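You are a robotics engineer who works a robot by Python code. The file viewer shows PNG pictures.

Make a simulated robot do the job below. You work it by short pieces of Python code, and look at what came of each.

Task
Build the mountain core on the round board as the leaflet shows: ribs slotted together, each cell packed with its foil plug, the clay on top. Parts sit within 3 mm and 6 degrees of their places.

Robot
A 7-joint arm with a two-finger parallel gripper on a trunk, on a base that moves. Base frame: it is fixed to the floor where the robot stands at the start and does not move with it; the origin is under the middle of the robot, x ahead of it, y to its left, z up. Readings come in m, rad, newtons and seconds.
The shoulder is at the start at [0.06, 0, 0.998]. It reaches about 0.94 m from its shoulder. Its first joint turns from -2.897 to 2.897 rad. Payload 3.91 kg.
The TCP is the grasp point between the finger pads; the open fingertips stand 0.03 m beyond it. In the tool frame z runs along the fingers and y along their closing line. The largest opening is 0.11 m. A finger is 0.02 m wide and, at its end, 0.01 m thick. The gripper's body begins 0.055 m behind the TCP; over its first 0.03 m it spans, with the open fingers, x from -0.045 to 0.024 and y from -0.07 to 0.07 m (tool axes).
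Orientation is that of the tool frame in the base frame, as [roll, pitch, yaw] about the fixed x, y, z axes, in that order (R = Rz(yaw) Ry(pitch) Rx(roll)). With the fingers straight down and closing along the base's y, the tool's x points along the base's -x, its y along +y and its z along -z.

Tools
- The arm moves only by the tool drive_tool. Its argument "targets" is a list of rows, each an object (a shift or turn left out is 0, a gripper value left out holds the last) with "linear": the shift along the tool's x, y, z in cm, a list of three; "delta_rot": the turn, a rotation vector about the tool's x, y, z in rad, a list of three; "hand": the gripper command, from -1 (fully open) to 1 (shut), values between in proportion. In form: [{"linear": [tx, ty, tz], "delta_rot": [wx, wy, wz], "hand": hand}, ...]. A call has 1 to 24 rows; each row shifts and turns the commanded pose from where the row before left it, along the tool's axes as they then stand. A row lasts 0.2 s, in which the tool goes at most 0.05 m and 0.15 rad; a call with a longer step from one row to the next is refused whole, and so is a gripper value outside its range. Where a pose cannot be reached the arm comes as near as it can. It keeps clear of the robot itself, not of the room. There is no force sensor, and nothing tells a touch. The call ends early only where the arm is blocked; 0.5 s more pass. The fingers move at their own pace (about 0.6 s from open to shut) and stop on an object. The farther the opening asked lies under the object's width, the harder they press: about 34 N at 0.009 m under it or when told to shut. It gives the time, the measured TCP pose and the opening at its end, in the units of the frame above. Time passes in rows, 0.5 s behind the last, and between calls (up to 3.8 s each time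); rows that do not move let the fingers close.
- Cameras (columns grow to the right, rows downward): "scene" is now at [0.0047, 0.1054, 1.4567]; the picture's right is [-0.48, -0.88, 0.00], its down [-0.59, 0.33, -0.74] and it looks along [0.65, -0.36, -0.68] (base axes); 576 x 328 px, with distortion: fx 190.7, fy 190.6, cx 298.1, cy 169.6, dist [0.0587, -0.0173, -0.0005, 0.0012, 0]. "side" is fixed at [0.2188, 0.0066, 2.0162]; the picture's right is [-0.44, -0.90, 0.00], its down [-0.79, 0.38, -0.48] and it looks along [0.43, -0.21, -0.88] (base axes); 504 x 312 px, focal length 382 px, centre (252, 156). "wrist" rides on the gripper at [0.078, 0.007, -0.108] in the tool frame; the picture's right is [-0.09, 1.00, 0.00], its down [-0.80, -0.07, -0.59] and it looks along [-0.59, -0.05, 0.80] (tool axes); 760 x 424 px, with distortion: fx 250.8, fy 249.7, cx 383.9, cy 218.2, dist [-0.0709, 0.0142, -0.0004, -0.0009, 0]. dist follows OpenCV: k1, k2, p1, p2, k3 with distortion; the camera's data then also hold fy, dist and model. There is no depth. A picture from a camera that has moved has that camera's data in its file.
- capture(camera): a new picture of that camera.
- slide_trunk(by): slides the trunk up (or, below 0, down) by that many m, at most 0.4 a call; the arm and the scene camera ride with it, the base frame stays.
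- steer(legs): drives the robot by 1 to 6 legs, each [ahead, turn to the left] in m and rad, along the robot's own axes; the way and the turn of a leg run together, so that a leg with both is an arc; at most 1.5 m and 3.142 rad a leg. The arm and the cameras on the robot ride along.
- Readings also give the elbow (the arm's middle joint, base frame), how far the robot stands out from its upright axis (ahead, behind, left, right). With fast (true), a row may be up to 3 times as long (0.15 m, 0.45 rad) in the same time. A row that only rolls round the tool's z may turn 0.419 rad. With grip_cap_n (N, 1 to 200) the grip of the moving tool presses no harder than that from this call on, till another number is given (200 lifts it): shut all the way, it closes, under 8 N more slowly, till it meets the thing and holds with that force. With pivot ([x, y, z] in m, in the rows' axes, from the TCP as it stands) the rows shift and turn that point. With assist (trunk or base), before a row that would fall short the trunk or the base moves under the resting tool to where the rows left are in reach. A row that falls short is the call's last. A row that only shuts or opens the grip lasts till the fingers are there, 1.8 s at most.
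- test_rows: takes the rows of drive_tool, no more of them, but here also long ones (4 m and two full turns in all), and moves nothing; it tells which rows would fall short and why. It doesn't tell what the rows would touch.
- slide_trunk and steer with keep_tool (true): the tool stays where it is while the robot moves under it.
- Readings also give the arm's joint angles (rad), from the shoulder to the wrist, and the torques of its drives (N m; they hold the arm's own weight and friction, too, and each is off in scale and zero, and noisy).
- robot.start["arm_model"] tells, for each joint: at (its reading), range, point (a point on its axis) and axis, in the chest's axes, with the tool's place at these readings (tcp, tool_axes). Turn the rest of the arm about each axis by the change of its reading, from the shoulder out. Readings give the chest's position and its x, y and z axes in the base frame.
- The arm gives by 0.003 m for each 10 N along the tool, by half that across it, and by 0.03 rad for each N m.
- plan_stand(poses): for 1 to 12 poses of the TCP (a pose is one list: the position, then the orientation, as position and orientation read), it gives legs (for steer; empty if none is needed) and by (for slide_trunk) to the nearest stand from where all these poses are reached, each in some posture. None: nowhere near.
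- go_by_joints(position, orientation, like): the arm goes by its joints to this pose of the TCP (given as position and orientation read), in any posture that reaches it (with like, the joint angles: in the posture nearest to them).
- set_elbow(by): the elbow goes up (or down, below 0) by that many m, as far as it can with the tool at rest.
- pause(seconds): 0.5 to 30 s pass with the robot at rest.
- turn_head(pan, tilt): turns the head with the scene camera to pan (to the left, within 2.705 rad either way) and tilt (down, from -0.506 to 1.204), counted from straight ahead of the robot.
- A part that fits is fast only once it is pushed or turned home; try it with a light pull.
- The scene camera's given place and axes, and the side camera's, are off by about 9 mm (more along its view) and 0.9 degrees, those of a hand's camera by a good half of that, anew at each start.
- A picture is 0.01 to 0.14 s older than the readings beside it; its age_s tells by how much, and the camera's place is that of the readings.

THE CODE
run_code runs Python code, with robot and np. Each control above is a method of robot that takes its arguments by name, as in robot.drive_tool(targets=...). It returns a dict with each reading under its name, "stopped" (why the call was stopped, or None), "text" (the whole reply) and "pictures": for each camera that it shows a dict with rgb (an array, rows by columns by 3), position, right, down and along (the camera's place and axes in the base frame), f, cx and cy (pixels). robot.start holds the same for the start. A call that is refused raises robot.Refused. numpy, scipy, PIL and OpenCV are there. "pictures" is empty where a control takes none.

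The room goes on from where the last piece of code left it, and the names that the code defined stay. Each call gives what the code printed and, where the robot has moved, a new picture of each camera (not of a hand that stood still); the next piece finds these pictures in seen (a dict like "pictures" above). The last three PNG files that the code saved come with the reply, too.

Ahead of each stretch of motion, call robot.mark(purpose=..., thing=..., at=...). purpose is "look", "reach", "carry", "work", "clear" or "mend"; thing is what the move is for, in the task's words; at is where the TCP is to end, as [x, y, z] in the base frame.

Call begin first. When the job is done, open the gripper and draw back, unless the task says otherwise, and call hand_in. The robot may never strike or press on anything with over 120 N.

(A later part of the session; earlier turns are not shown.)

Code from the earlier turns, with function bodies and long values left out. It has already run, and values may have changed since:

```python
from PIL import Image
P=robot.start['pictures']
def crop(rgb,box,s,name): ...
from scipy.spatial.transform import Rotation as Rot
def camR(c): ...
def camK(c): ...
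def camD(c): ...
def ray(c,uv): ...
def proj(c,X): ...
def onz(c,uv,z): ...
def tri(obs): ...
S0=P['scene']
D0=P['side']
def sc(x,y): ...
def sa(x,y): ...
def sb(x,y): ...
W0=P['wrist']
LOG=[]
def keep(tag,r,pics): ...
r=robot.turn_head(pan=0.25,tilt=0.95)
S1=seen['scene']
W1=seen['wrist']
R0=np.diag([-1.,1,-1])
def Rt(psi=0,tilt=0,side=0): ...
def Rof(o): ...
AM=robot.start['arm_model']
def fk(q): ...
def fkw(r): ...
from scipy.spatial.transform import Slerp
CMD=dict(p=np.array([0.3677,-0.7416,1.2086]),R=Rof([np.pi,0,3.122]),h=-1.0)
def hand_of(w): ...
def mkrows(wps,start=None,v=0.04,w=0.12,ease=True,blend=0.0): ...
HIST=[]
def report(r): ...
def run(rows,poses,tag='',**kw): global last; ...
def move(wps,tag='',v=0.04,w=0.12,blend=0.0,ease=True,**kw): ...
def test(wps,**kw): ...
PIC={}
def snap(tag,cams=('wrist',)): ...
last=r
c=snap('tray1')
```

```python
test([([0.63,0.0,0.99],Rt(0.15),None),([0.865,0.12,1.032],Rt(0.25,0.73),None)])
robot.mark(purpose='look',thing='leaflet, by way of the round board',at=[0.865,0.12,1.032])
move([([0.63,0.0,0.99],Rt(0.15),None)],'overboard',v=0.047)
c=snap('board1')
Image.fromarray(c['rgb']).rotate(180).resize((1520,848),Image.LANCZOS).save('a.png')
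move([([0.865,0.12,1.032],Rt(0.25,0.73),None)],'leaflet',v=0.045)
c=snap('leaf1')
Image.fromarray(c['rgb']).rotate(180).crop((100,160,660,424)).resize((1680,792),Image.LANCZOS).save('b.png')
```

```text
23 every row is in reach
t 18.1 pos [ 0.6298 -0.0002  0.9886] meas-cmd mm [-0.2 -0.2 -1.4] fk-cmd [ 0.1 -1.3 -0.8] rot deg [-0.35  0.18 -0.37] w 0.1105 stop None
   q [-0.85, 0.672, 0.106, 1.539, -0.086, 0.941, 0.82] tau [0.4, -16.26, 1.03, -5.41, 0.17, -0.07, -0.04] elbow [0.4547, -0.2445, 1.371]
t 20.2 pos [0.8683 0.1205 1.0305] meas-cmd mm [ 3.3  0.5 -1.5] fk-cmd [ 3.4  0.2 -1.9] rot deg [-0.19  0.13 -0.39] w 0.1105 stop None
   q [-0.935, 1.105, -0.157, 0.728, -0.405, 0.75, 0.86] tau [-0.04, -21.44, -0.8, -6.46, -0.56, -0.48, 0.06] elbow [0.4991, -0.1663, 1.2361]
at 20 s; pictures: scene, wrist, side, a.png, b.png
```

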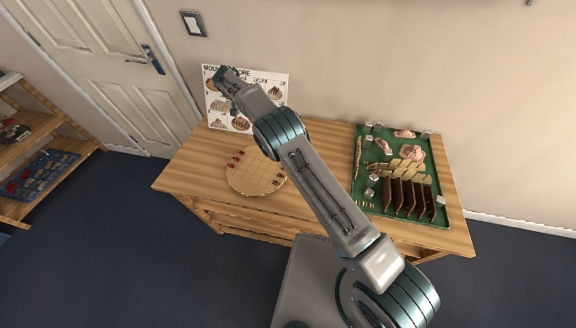

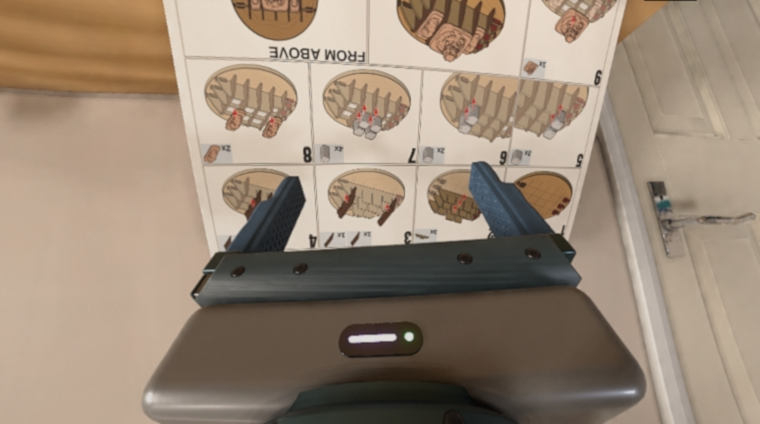

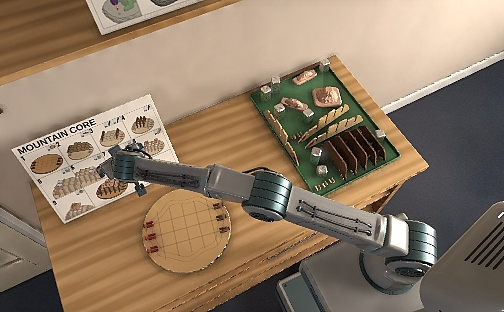

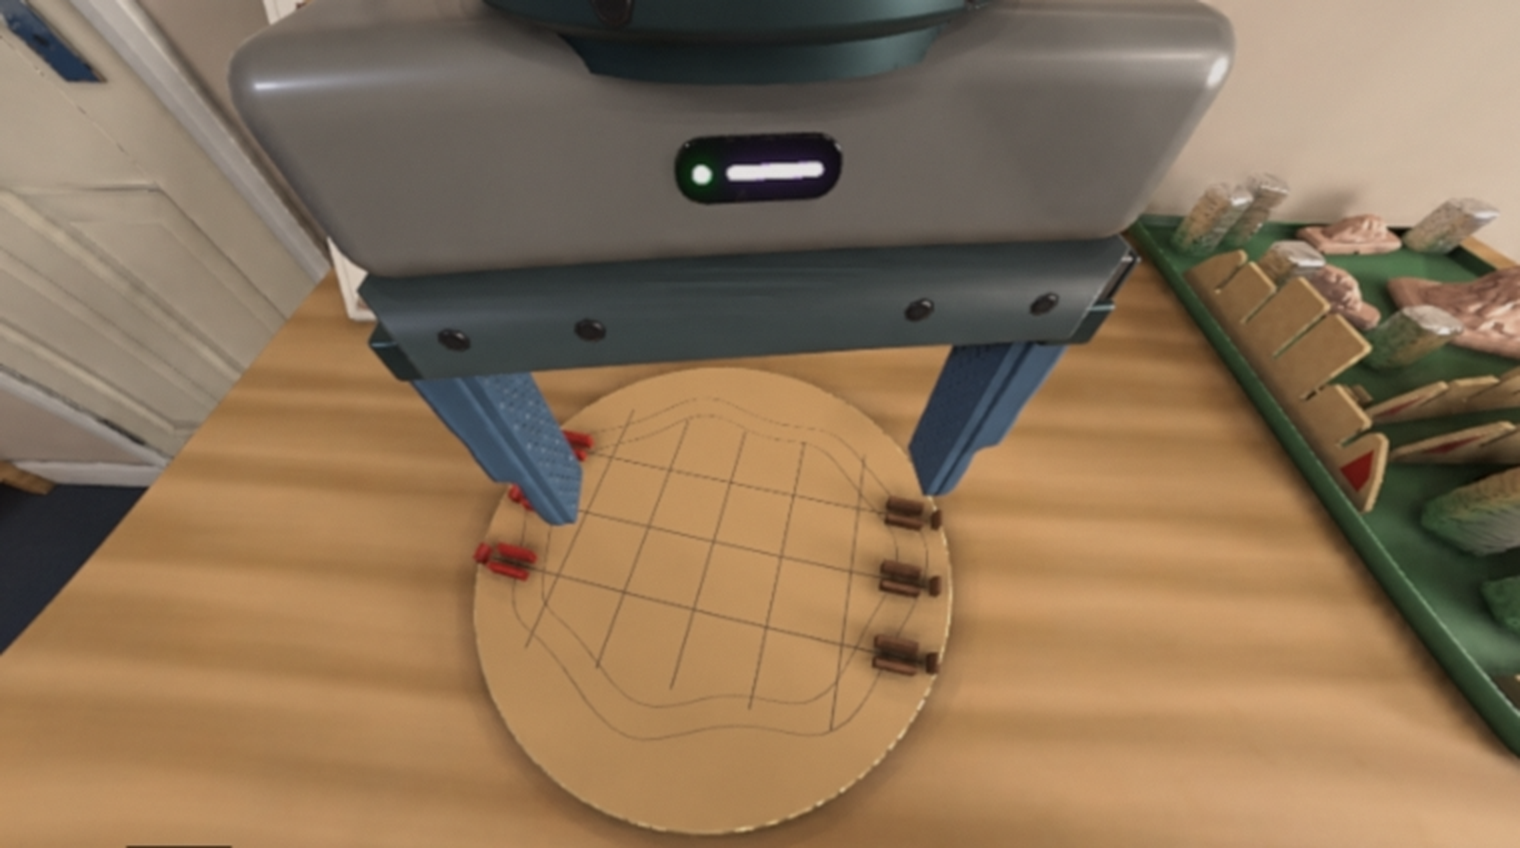

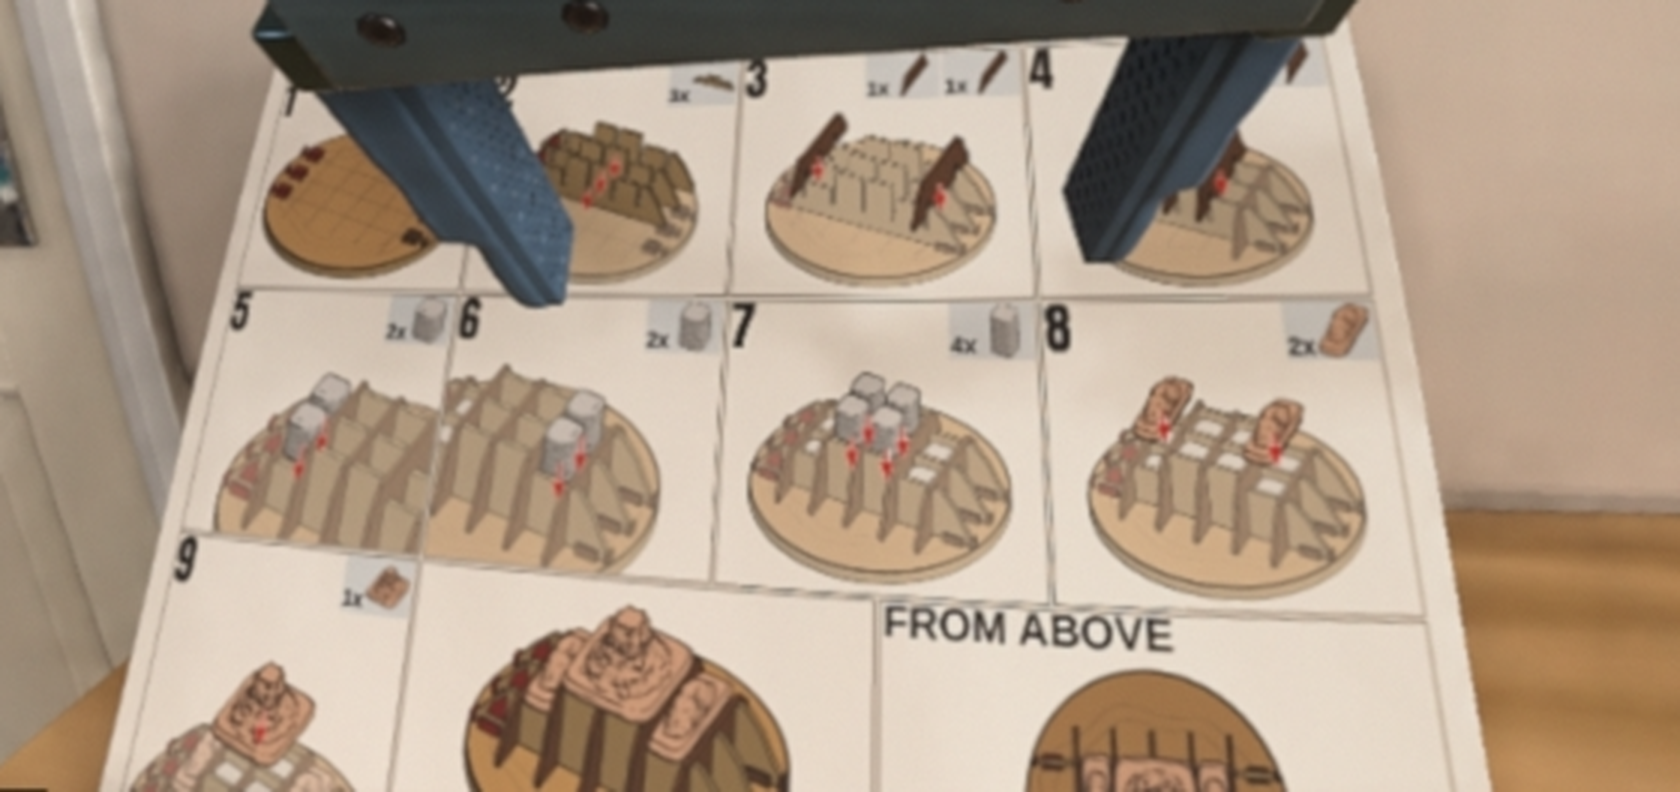

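```python
c=PIC['leaf1'];im=np.array(Image.fromarray(c['rgb']).rotate(180))
crop(im,(255,170,450,265),8,'a.png')
crop(im,(155,250,350,360),8,'b.png')
crop(im,(330,250,570,365),7,'c.png')
print(c['r'])
for k in ('tray1','board1','leaf1'):
    c=PIC[k];R=c['cmd']['R'];print(k,R.T@(c['position']-c['cmd']['p']),np.degrees(Rot.from_matrix(R.T@camR(c)).as_rotvec()))
R=CMD['R'];c=seen['wrist'];print(R.T@(c['position']-CMD['p']),np.degrees(Rot.from_matrix(R.T@camR(c)).as_rotvec()))
```

```text
{'stopped': None, 'text': 'taken', 'taken': ''}
tray1 [ 0.0766  0.0072 -0.1085] [-27.4136 -30.3155  91.6848]
board1 [ 0.0771  0.0072 -0.1077] [-27.0626 -30.2937  91.773 ]
leaf1 [ 0.0762  0.0073 -0.1049] [-27.2365 -30.2763  91.6639]
[ 0.0762  0.0073 -0.1049] [-27.2365 -30.2763  91.6639]
at 20 s; pictures: a.png, b.png, c.png
```

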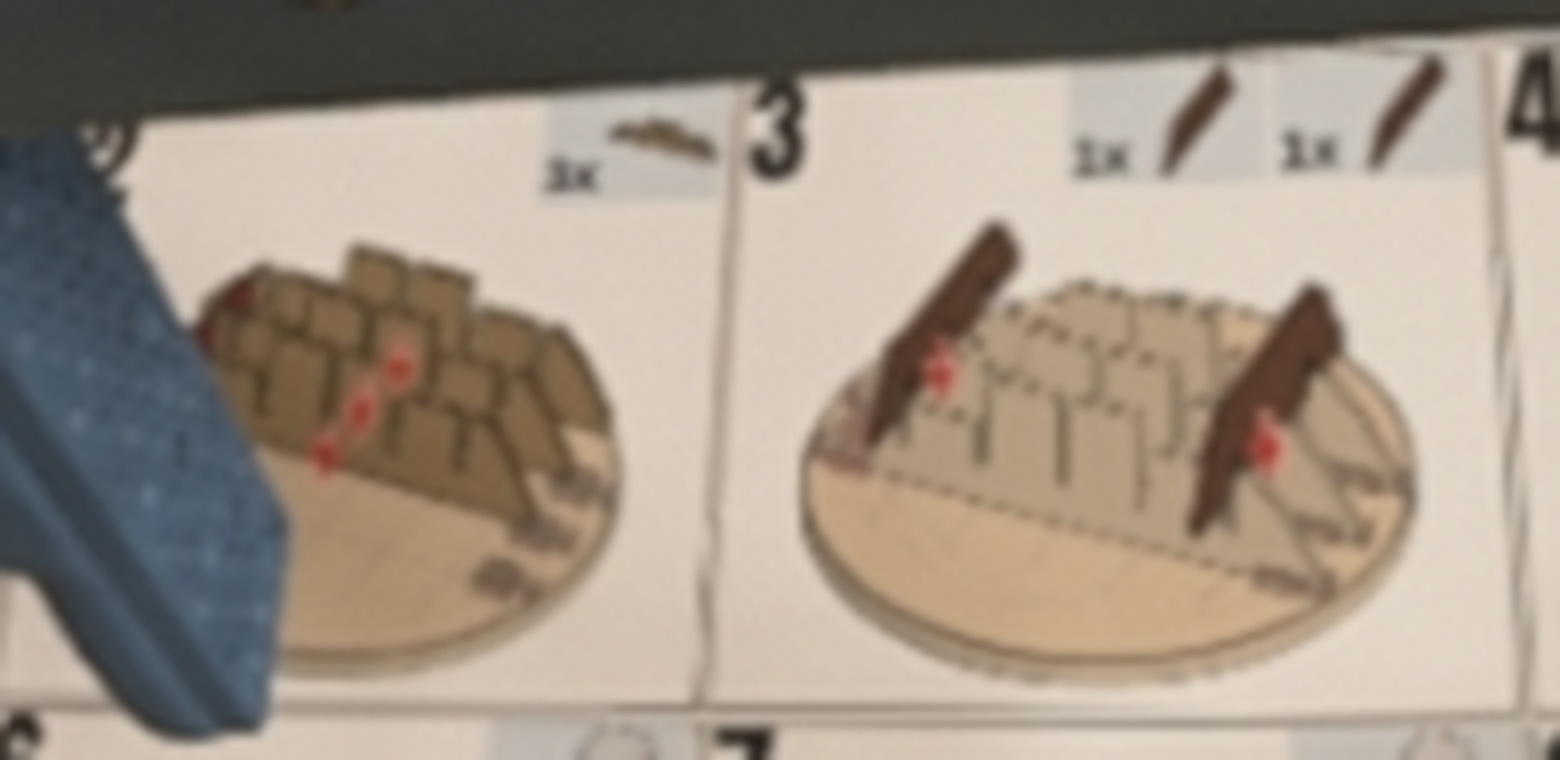

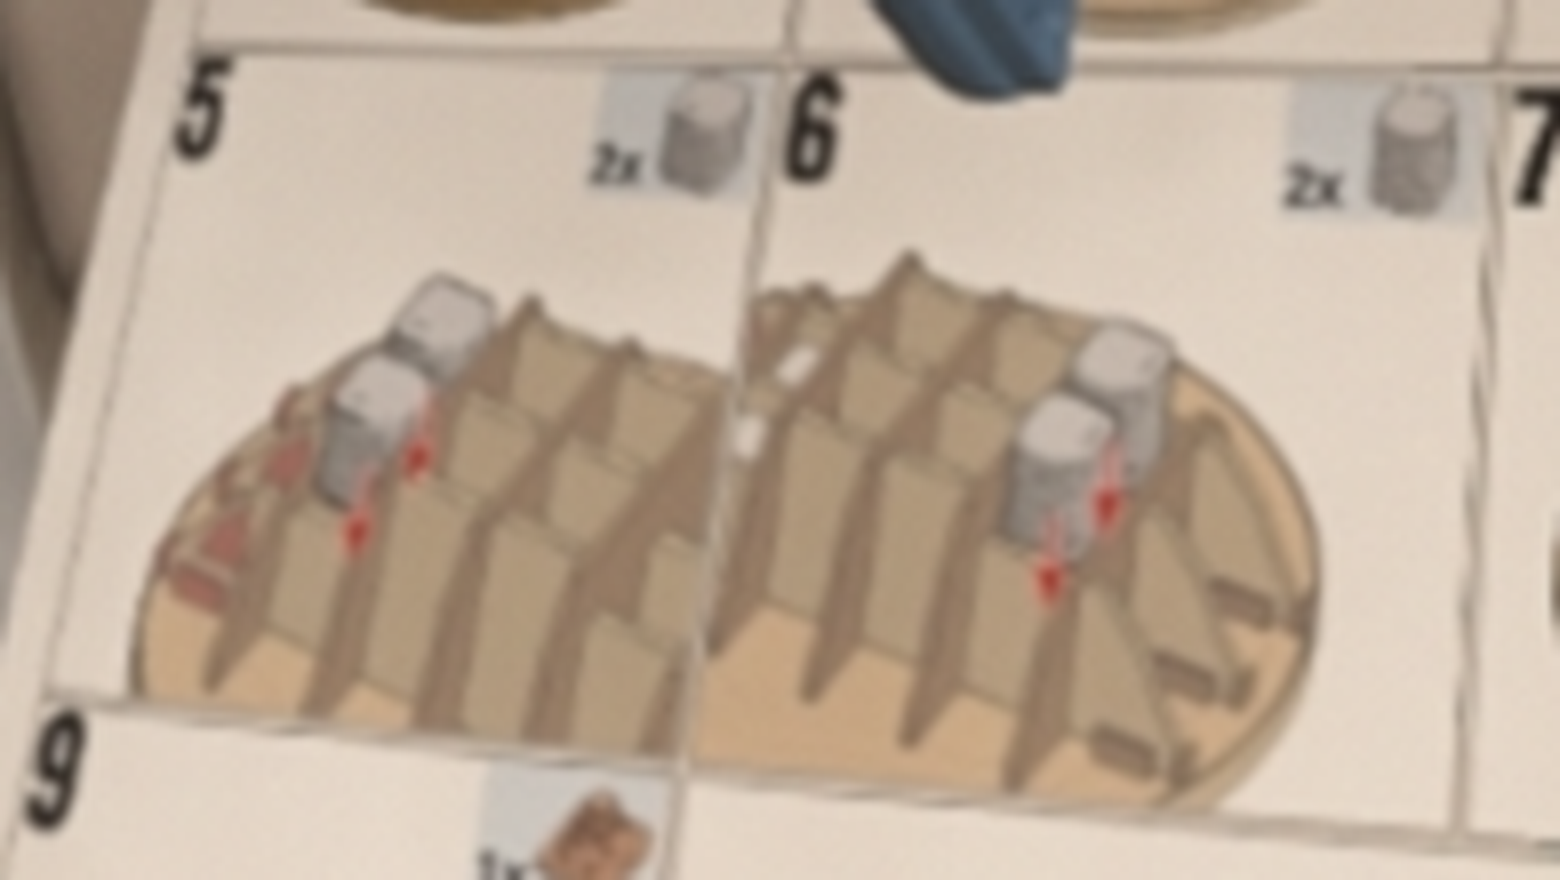

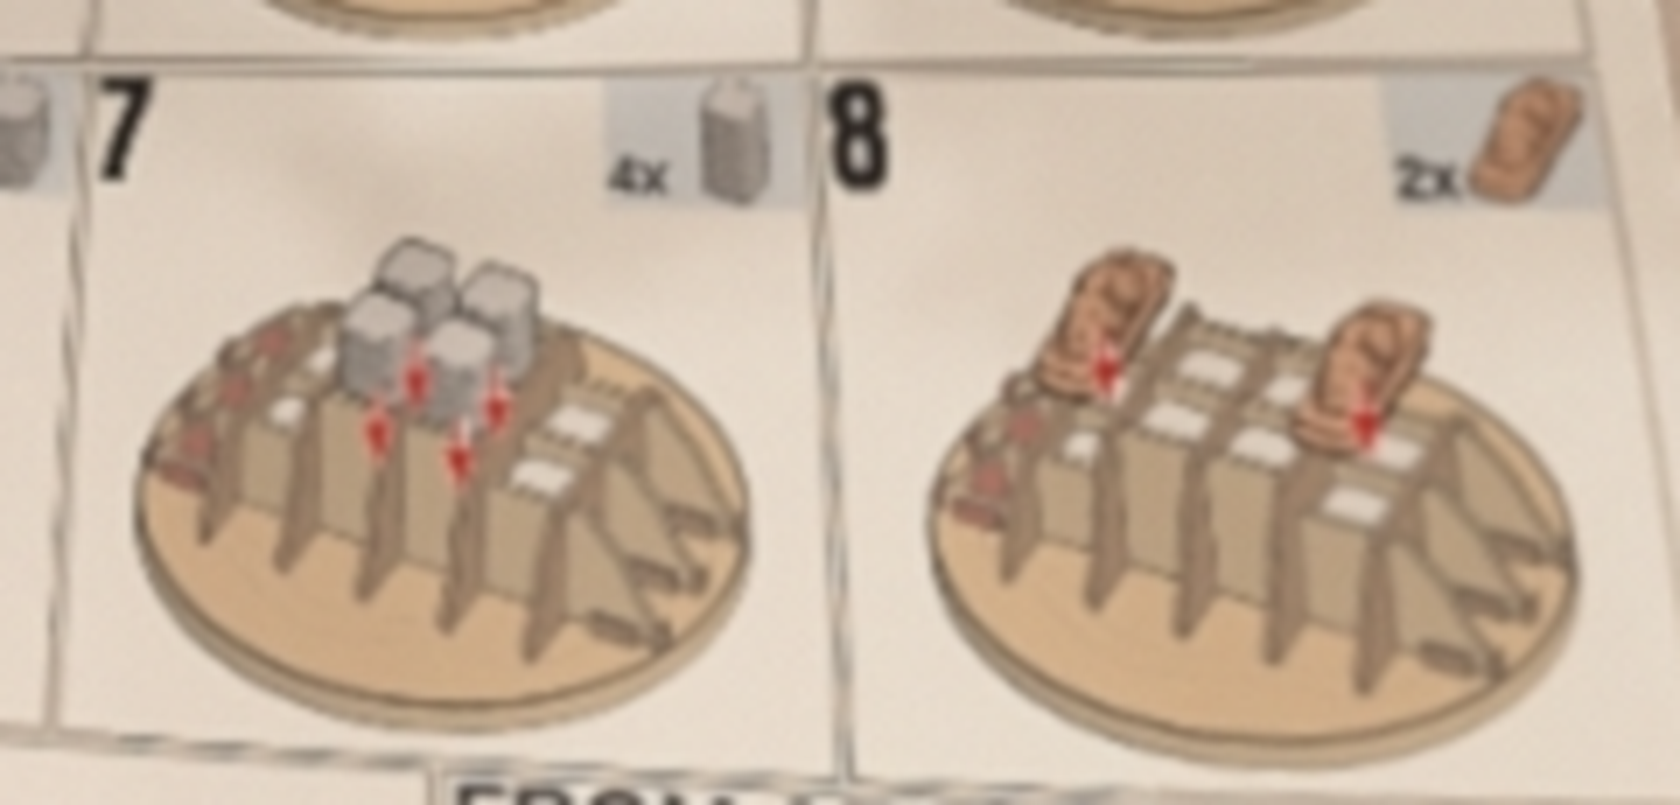

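```python
from PIL import ImageDraw
def flip(c):
    d=dict(c);H,W=c['rgb'].shape[:2]
    d['rgb']=c['rgb'][::-1,::-1].copy();d['right']=-np.array(c['right']);d['down']=-np.array(c['down'])
    d['cx']=W-1-c['cx'];d['cy']=H-1-c['cy'];k=np.array(c['dist'],float).copy();k[2:4]*=-1;d['dist']=k;return d
def zoom(c,box,s,name=None,pts=None,lines=None,gamma=1.0,tick=10):
    rgb=c['rgb'] if isinstance(c,dict) else c
    if gamma!=1: rgb=(255*(rgb/255.)**gamma).astype(np.uint8)
    x0,y0,x1,y1=[int(a) for a in box]
    im=Image.fromarray(rgb).crop((x0,y0,x1,y1)).resize(((x1-x0)*s,(y1-y0)*s),Image.BICUBIC)
    d=ImageDraw.Draw(im)
    f=lambda p:((p[0]-x0+.5)*s-.5,(p[1]-y0+.5)*s-.5)
    for x in range((x0//tick+1)*tick,x1,tick):
        X=f((x,0))[0];d.line([(X,0),(X,6)],fill=(0,255,255));d.text((X+2,6),str(x),fill=(0,255,255))
    for y in range((y0//tick+1)*tick,y1,tick):
        Y=f((0,y))[1];d.line([(0,Y),(6,Y)],fill=(0,255,255));d.text((8,Y-5),str(y),fill=(0,255,255))
    if lines is not None:
        for L in lines:
            col=(0,255,255)
            if isinstance(L,tuple): L,col=L
            d.line([f(p) for p in L],fill=col,width=1)
    if pts is not None:
        for p in pts:
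            X,Y=f(p);d.ellipse([X-2,Y-2,X+2,Y+2],outline=(255,0,255))
    if name: im.save(name)
    return im
def unz(box,s,X,Y): return (box[0]+(X+.5)/s-.5,box[1]+(Y+.5)/s-.5)
F={k:flip(PIC[k]) for k in ('tray1','board1','leaf1')};F['W0']=flip(W0);F['W1']=flip(W1)
h=lambda x,y:((x+.5)/2-.5,(y+.5)/2-.5)
lf=lambda x,y:unz((100,160),3,x,y)
print('BR',tri([(F['tray1'],h(191,494)),(W1,(629,249))]))
print('jn',tri([(F['tray1'],h(119,410)),(F['leaf1'],lf(1427,620))]))
print('jn2',tri([(F['tray1'],h(57,311)),(F['leaf1'],lf(1371,298))]))
print('BL',onz(F['board1'],h(351,320),0.80))
zoom(F['W1'],(0,40,260,260),5,'a.png')
zoom(F['tray1'],(0,100,160,270),6,'b.png')
```

```text
BR (array([ 0.8829, -0.0307,  0.7845]), [1.9, 1.11])
jn (array([ 0.9239, -0.0276,  0.877 ]), [2.16, 5.6])
jn2 (array([ 0.9686, -0.0249,  0.9538]), [2.04, 2.98])
BL [0.8489 0.3666 0.8   ]
at 20 s; pictures: a.png, b.png
```

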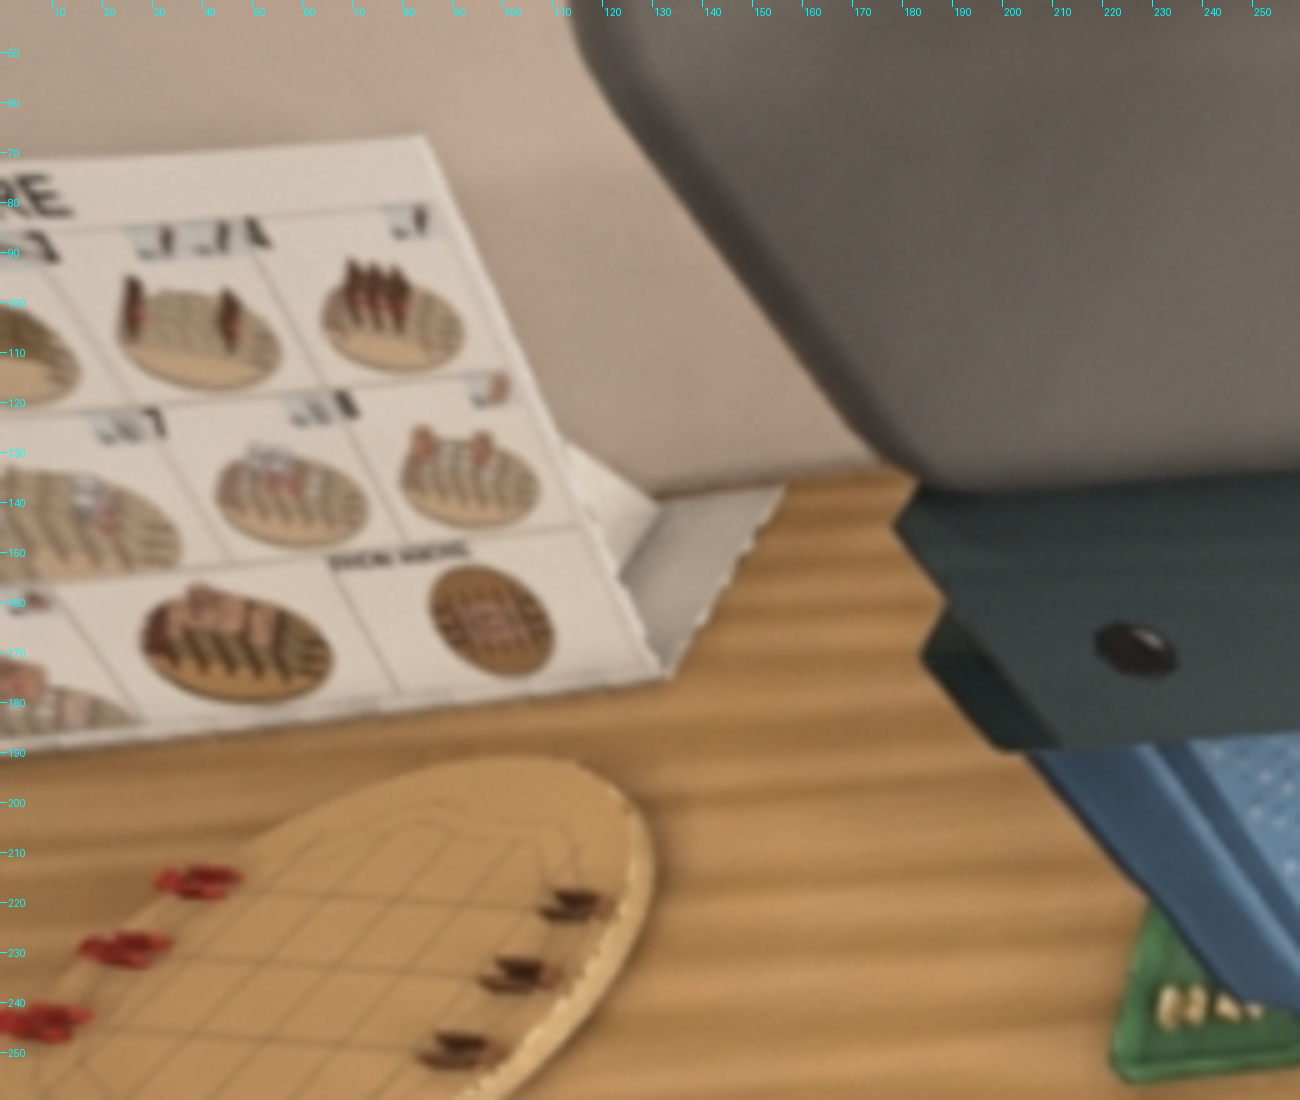

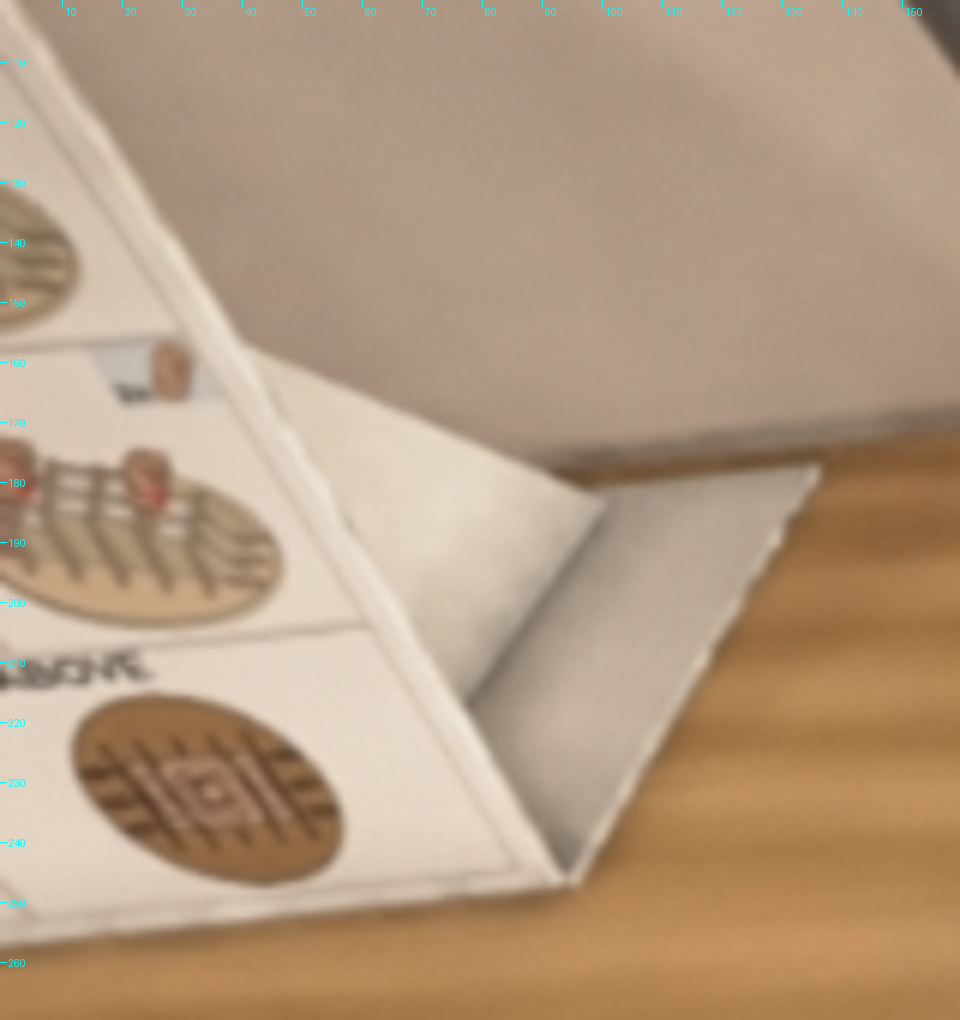

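```python
robot.mark(purpose='look',thing='leaflet, bottom row',at=[0.868,0.085,0.92])
move([([0.868,0.085,0.92],Rt(0.2,0.80),None)],'leaflet2',v=0.035)
F['leaf2']=flip(snap('leaf2'))
zoom(F['leaf2'],(100,240,660,424),3,'a.png',tick=50)
```

```text
t 21.8 pos [0.8709 0.0826 0.9191] meas-cmd mm [ 2.9 -2.4 -0.9] fk-cmd [ 3.4 -2.7 -0.3] rot deg [-0.16  0.08  0.17] w 0.1105 stop None
   q [-1.028, 1.161, -0.368, 1.026, -0.478, 0.405, 1.145] tau [-0.05, -20.25, -2.1, -5.95, -0.28, -0.24, 0.05] elbow [0.4818, -0.1497, 1.2161]
at 22 s; pictures: scene, wrist, side, a.png
```

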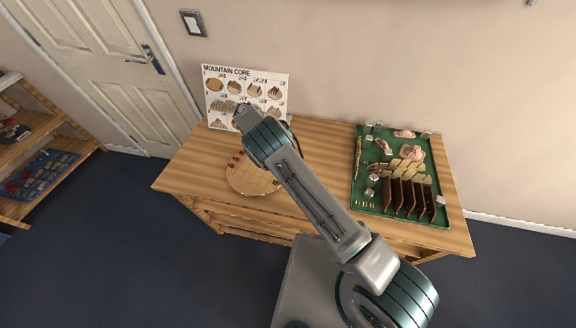

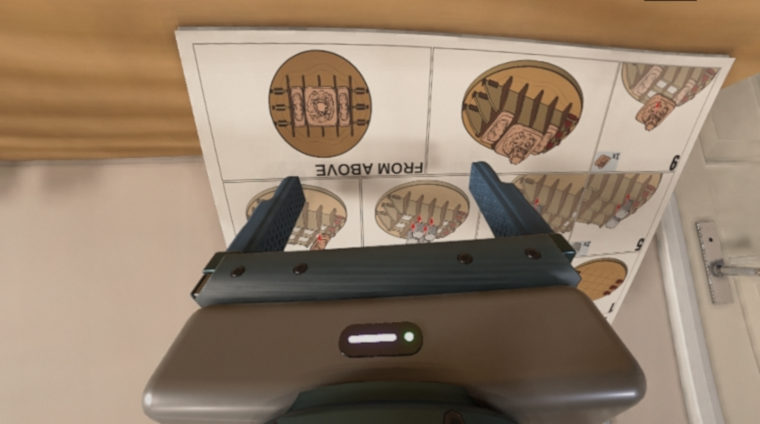

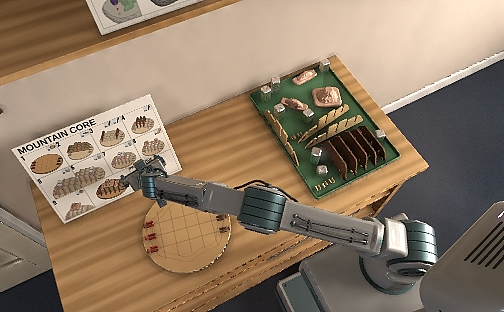

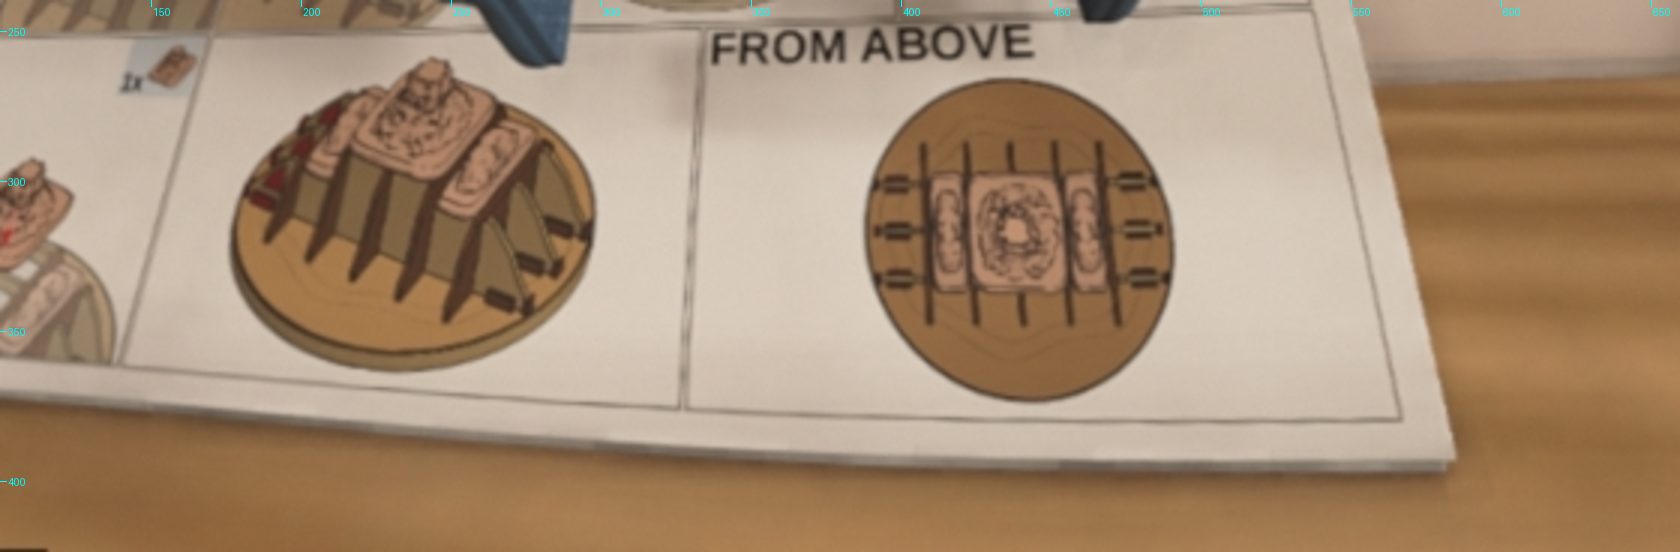

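```python
zoom(F['leaf2'],(165,250,310,370),9,'a.png',tick=50)
zoom(F['leaf2'],(380,260,500,380),9,'b.png',tick=50)
zoom(F['leaf1'],(130,340,380,424),6,'c.png',tick=50)
print(HIST[-1]['r']['text'])
```

```text
clock: 21.8
position: [0.8709, 0.0826, 0.9191]
orientation: [-3.138, 0.798, -2.936]
width: 0.1105
joint angles: [-1.028, 1.161, -0.368, 1.026, -0.478, 0.405, 1.145]
joint torques: [-0.05, -20.25, -2.1, -5.95, -0.28, -0.24, 0.05]
elbow: [0.4818, -0.1497, 1.2161]
joints allow a turn about the tool's z of: [2.618, -4.538]
trunk travel left (down, up): [-0.543, 0.067]
robot x, y, heading: [0.217, -0.4464, -0.017]
stands out: [0.685, 0.258, 0.611, 0.258]
chest position: [0.217, -0.4449, 1.0978]
chest axes: [[0.9998, -0.0207, 0.0], [0.0207, 0.9998, -0.0002], [0.0, 0.0002, 1.0]]
head pan, tilt: [0.248, 0.951]
at 22 s; pictures: a.png, b.png, c.png
```

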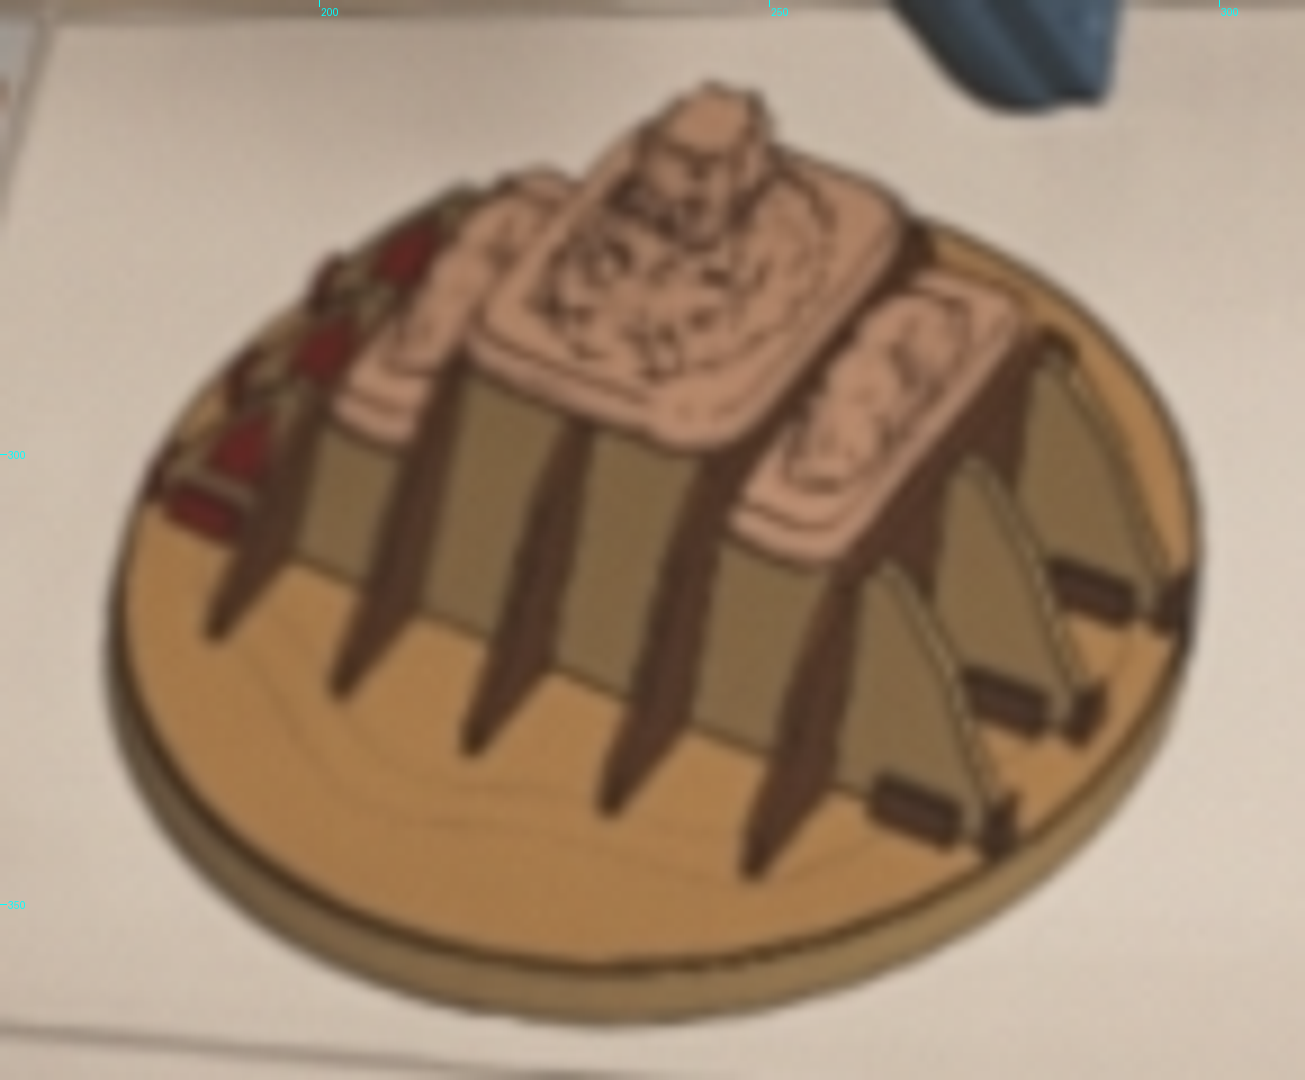

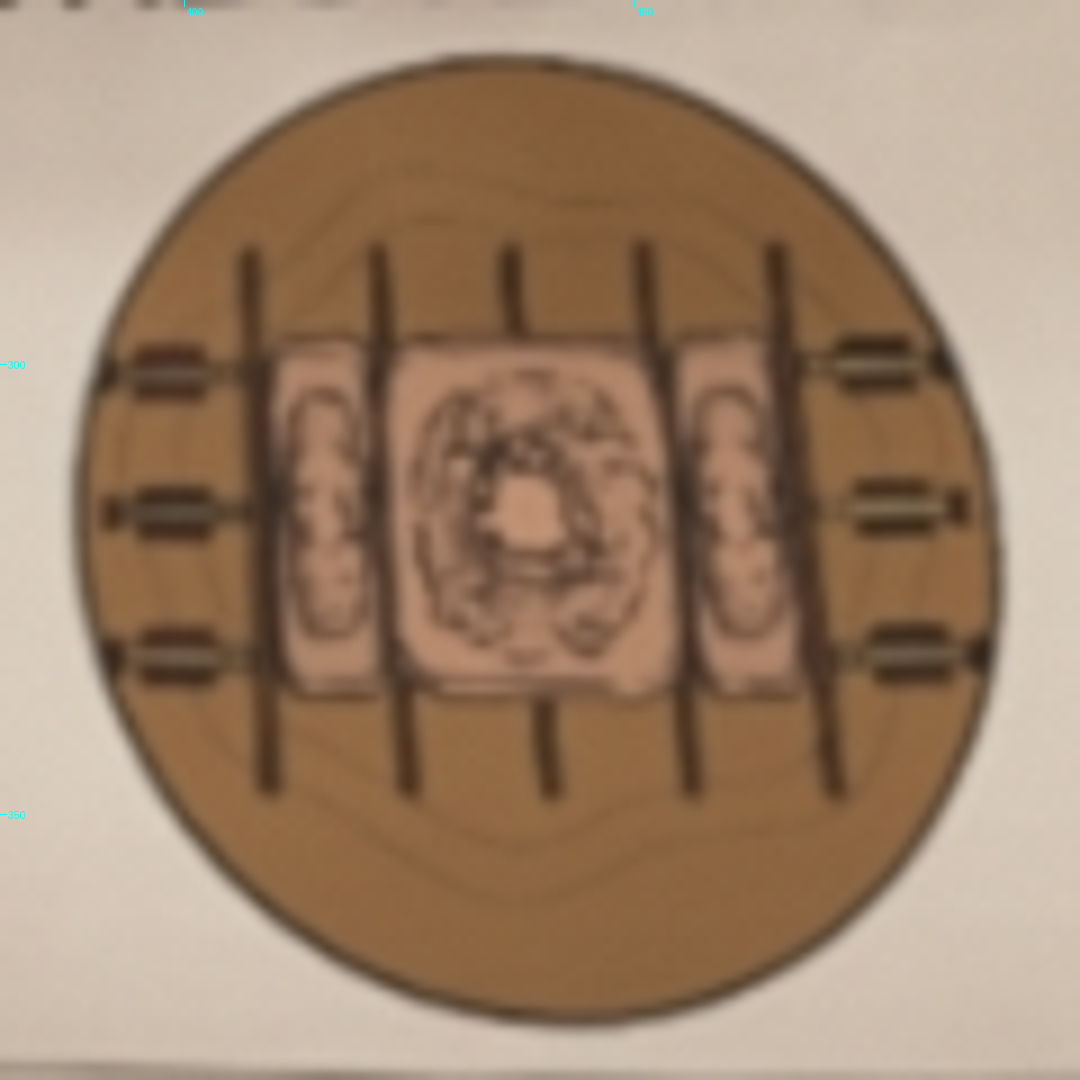

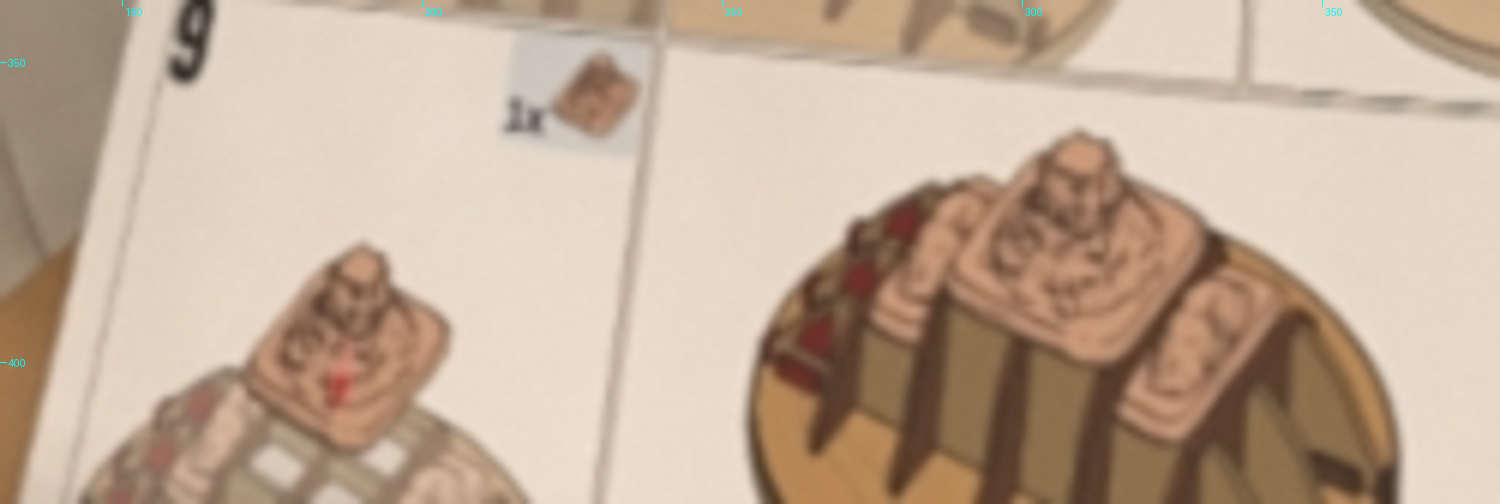

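```python
def rebase():
    r=last;T=fkw(r)
    CMD['p']=0.6*np.array(r['position'])+0.4*T[:3,3];CMD['R']=Rof(r['orientation'])
def go(wps,tag='',**kw):
    rebase();return move(wps,tag,**kw)
robot.mark(purpose='reach',thing='first long rib (picturing the board on the way)',at=[0.65,0.0,0.95])
go([([0.65,0.0,0.95],Rt(1.41),None)],'board2',v=0.04,w=0.14)
F['board2']=flip(snap('board2'))
zoom(F['board2'],(130,130,630,424),3,'a.png',tick=50)
for k in ('tray1','board1','leaf1','leaf2','board2'):
    c=PIC[k];r=c['last'];R=Rof(r['orientation']);T=fkw(r)
    print(k,1e3*R.T@(c['position']-np.array(r['position'])),np.degrees(Rot.from_matrix(R.T@camR(c)).as_rotvec()),'|',1e3*T[:3,:3].T@(c['position']-T[:3,3]),np.degrees(Rot.from_matrix(T[:3,:3].T@camR(c)).as_rotvec()))
```

```text
t 24.6 pos [0.6488 0.0036 0.949 ] meas-cmd mm [-1.2  3.6 -1. ] fk-cmd [-0.7  2.6 -1.1] rot deg [ 0.3  -0.32 -0.14] w 0.1105 stop None
   q [-0.586, 0.812, 0.485, 1.506, -0.438, 0.927, -0.222] tau [0.52, -17.02, 2.62, -4.81, 0.17, -0.03, 0.05] elbow [0.5182, -0.2714, 1.3348]
tray1 [  76.9274    6.5171 -109.4404] [-27.6015 -30.1968  91.5827] | [  76.5711    6.839  -109.118 ] [-27.5498 -30.2491  91.3906]
board1 [  77.3433    6.2677 -108.8283] [-27.5638 -30.1045  91.4907] | [  77.2896    7.2974 -108.3655] [-27.515  -29.9583  91.5397]
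leaf1 [  77.9931    6.6524 -108.0809] [-27.6956 -30.0566  91.5793] | [  77.6521    7.1676 -108.4115] [-27.623  -30.085   91.6196]
leaf2 [  76.2081    6.761  -107.6854] [-27.6268 -30.2122  91.5062] | [  76.8096    7.2133 -107.6815] [-27.5609 -30.1977  91.5611]
board2 [  77.4603    6.0982 -108.4959] [-27.5965 -29.9639  91.6033] | [  76.7121    6.8867 -108.4811] [-27.6334 -30.0801  91.5489]
at 25 s; pictures: scene, wrist, side, a.png
```

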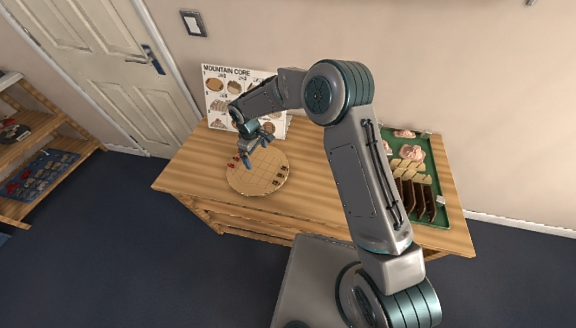

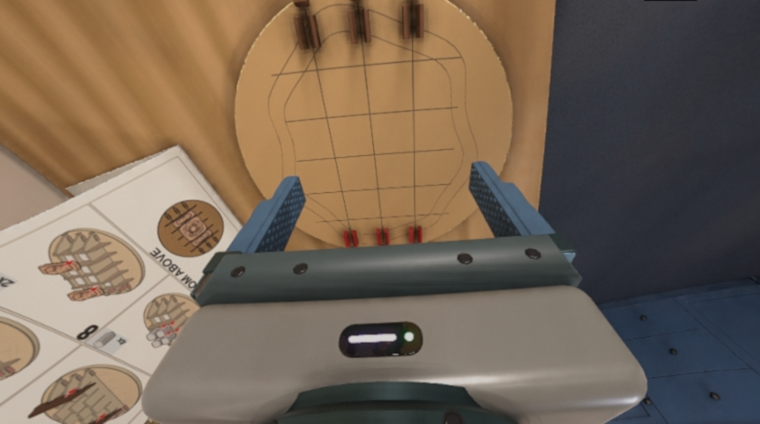

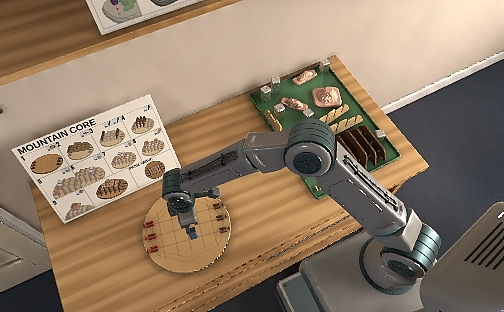

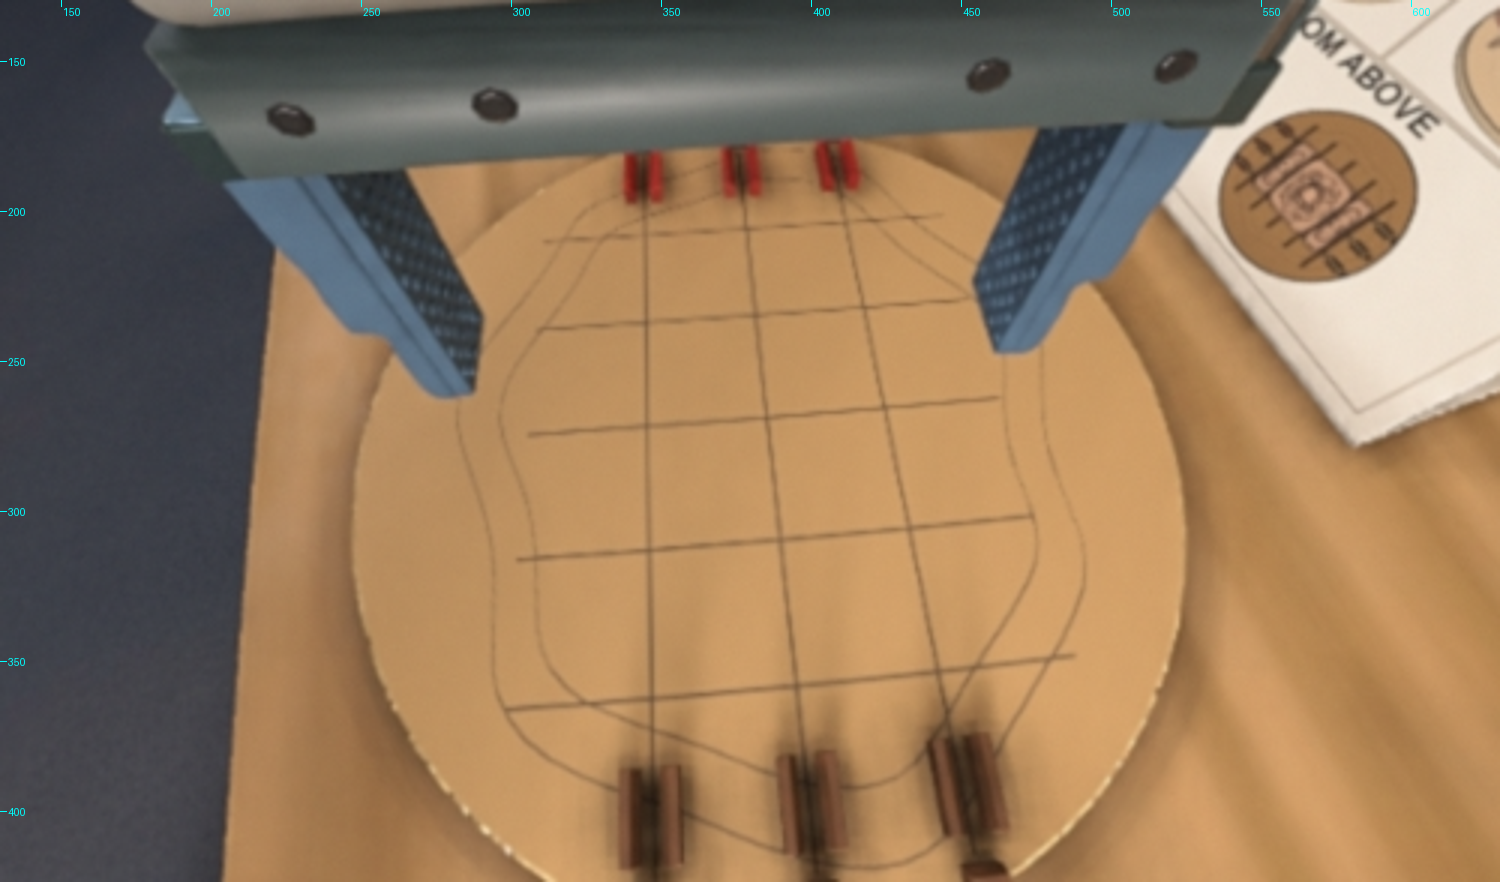

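```python
from scipy.ndimage import map_coordinates, gaussian_filter
def T_(R,p):
    T=np.eye(4);T[:3,:3]=R;T[:3,3]=p;return T
def Tv(v): return T_(Rot.from_rotvec(v[3:6]).as_matrix(),v[:3])
def Tmean(Ts,w=None):
    w=np.ones(len(Ts)) if w is None else np.array(w,float);w=w/w.sum()
    return T_(Rot.from_matrix(np.array([T[:3,:3] for T in Ts])).mean(w).as_matrix(),sum(a*T[:3,3] for a,T in zip(w,Ts)))
def Tread(r): return T_(Rof(r['orientation']),r['position'])
def Tcam(c): return T_(camR(c),c['position'])
F['W0']['last']=robot.start;F['W1']['last']=LOG[3]['pos'] is not None and dict(position=[0.3677,-0.7413,1.2087],orientation=[-3.141,0.001,3.122],**{'joint angles':[0.417,-0.269,-0.679,2.059,-0.175,1.297,-1.03],'chest position':[0.2169,-0.4451,1.0978],'chest axes':[[0.9998,-0.0206,0.0],[0.0206,0.9998,0.0],[0.0,0.0,1.0]]})
HE0=Tmean([np.linalg.inv(Tread(F[k]['last']))@Tcam(F[k]) for k in F]+[np.linalg.inv(fkw(F[k]['last']))@Tcam(F[k]) for k in F])
HE0[:3,3]=[0.0776,0.0067,-0.1084]
print(HE0)
def toolpose(c): return Tmean([Tread(c['last']),fkw(c['last']),Tcam(c)@np.linalg.inv(HE0)],[1,0.8,1])
def withT(c,T):
    d=dict(c);d['position']=T[:3,3];d['right'],d['down'],d['along']=T[:3,0],T[:3,1],T[:3,2];return d
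ct=withT(F['board2'],HE0)
def fingerlines(w):
    L=[]
    for s in(1,-1):
        y=s*w/2
        L.append(proj(ct,[[0.01,y,z] for z in np.linspace(-0.05,0.03,8)]+[[-0.01,y,z] for z in np.linspace(0.03,-0.05,8)]))
        L.append(proj(ct,[[0.01,y,0.03],[0.01,y+s*0.01,0.03]]))
    return L
zoom(F['board2'],(225,175,310,275),11,'a.png',lines=fingerlines(0.1105))
zoom(F['board2'],(440,160,540,260),11,'b.png',lines=fingerlines(0.1105))
```

```text
[[ 0.0885  0.8012 -0.5918  0.0776]
 [-0.9961  0.0714 -0.0522  0.0067]
 [ 0.0004  0.5941  0.8044 -0.1084]
 [ 0.      0.      0.      1.    ]]
at 25 s; pictures: a.png, b.png
```

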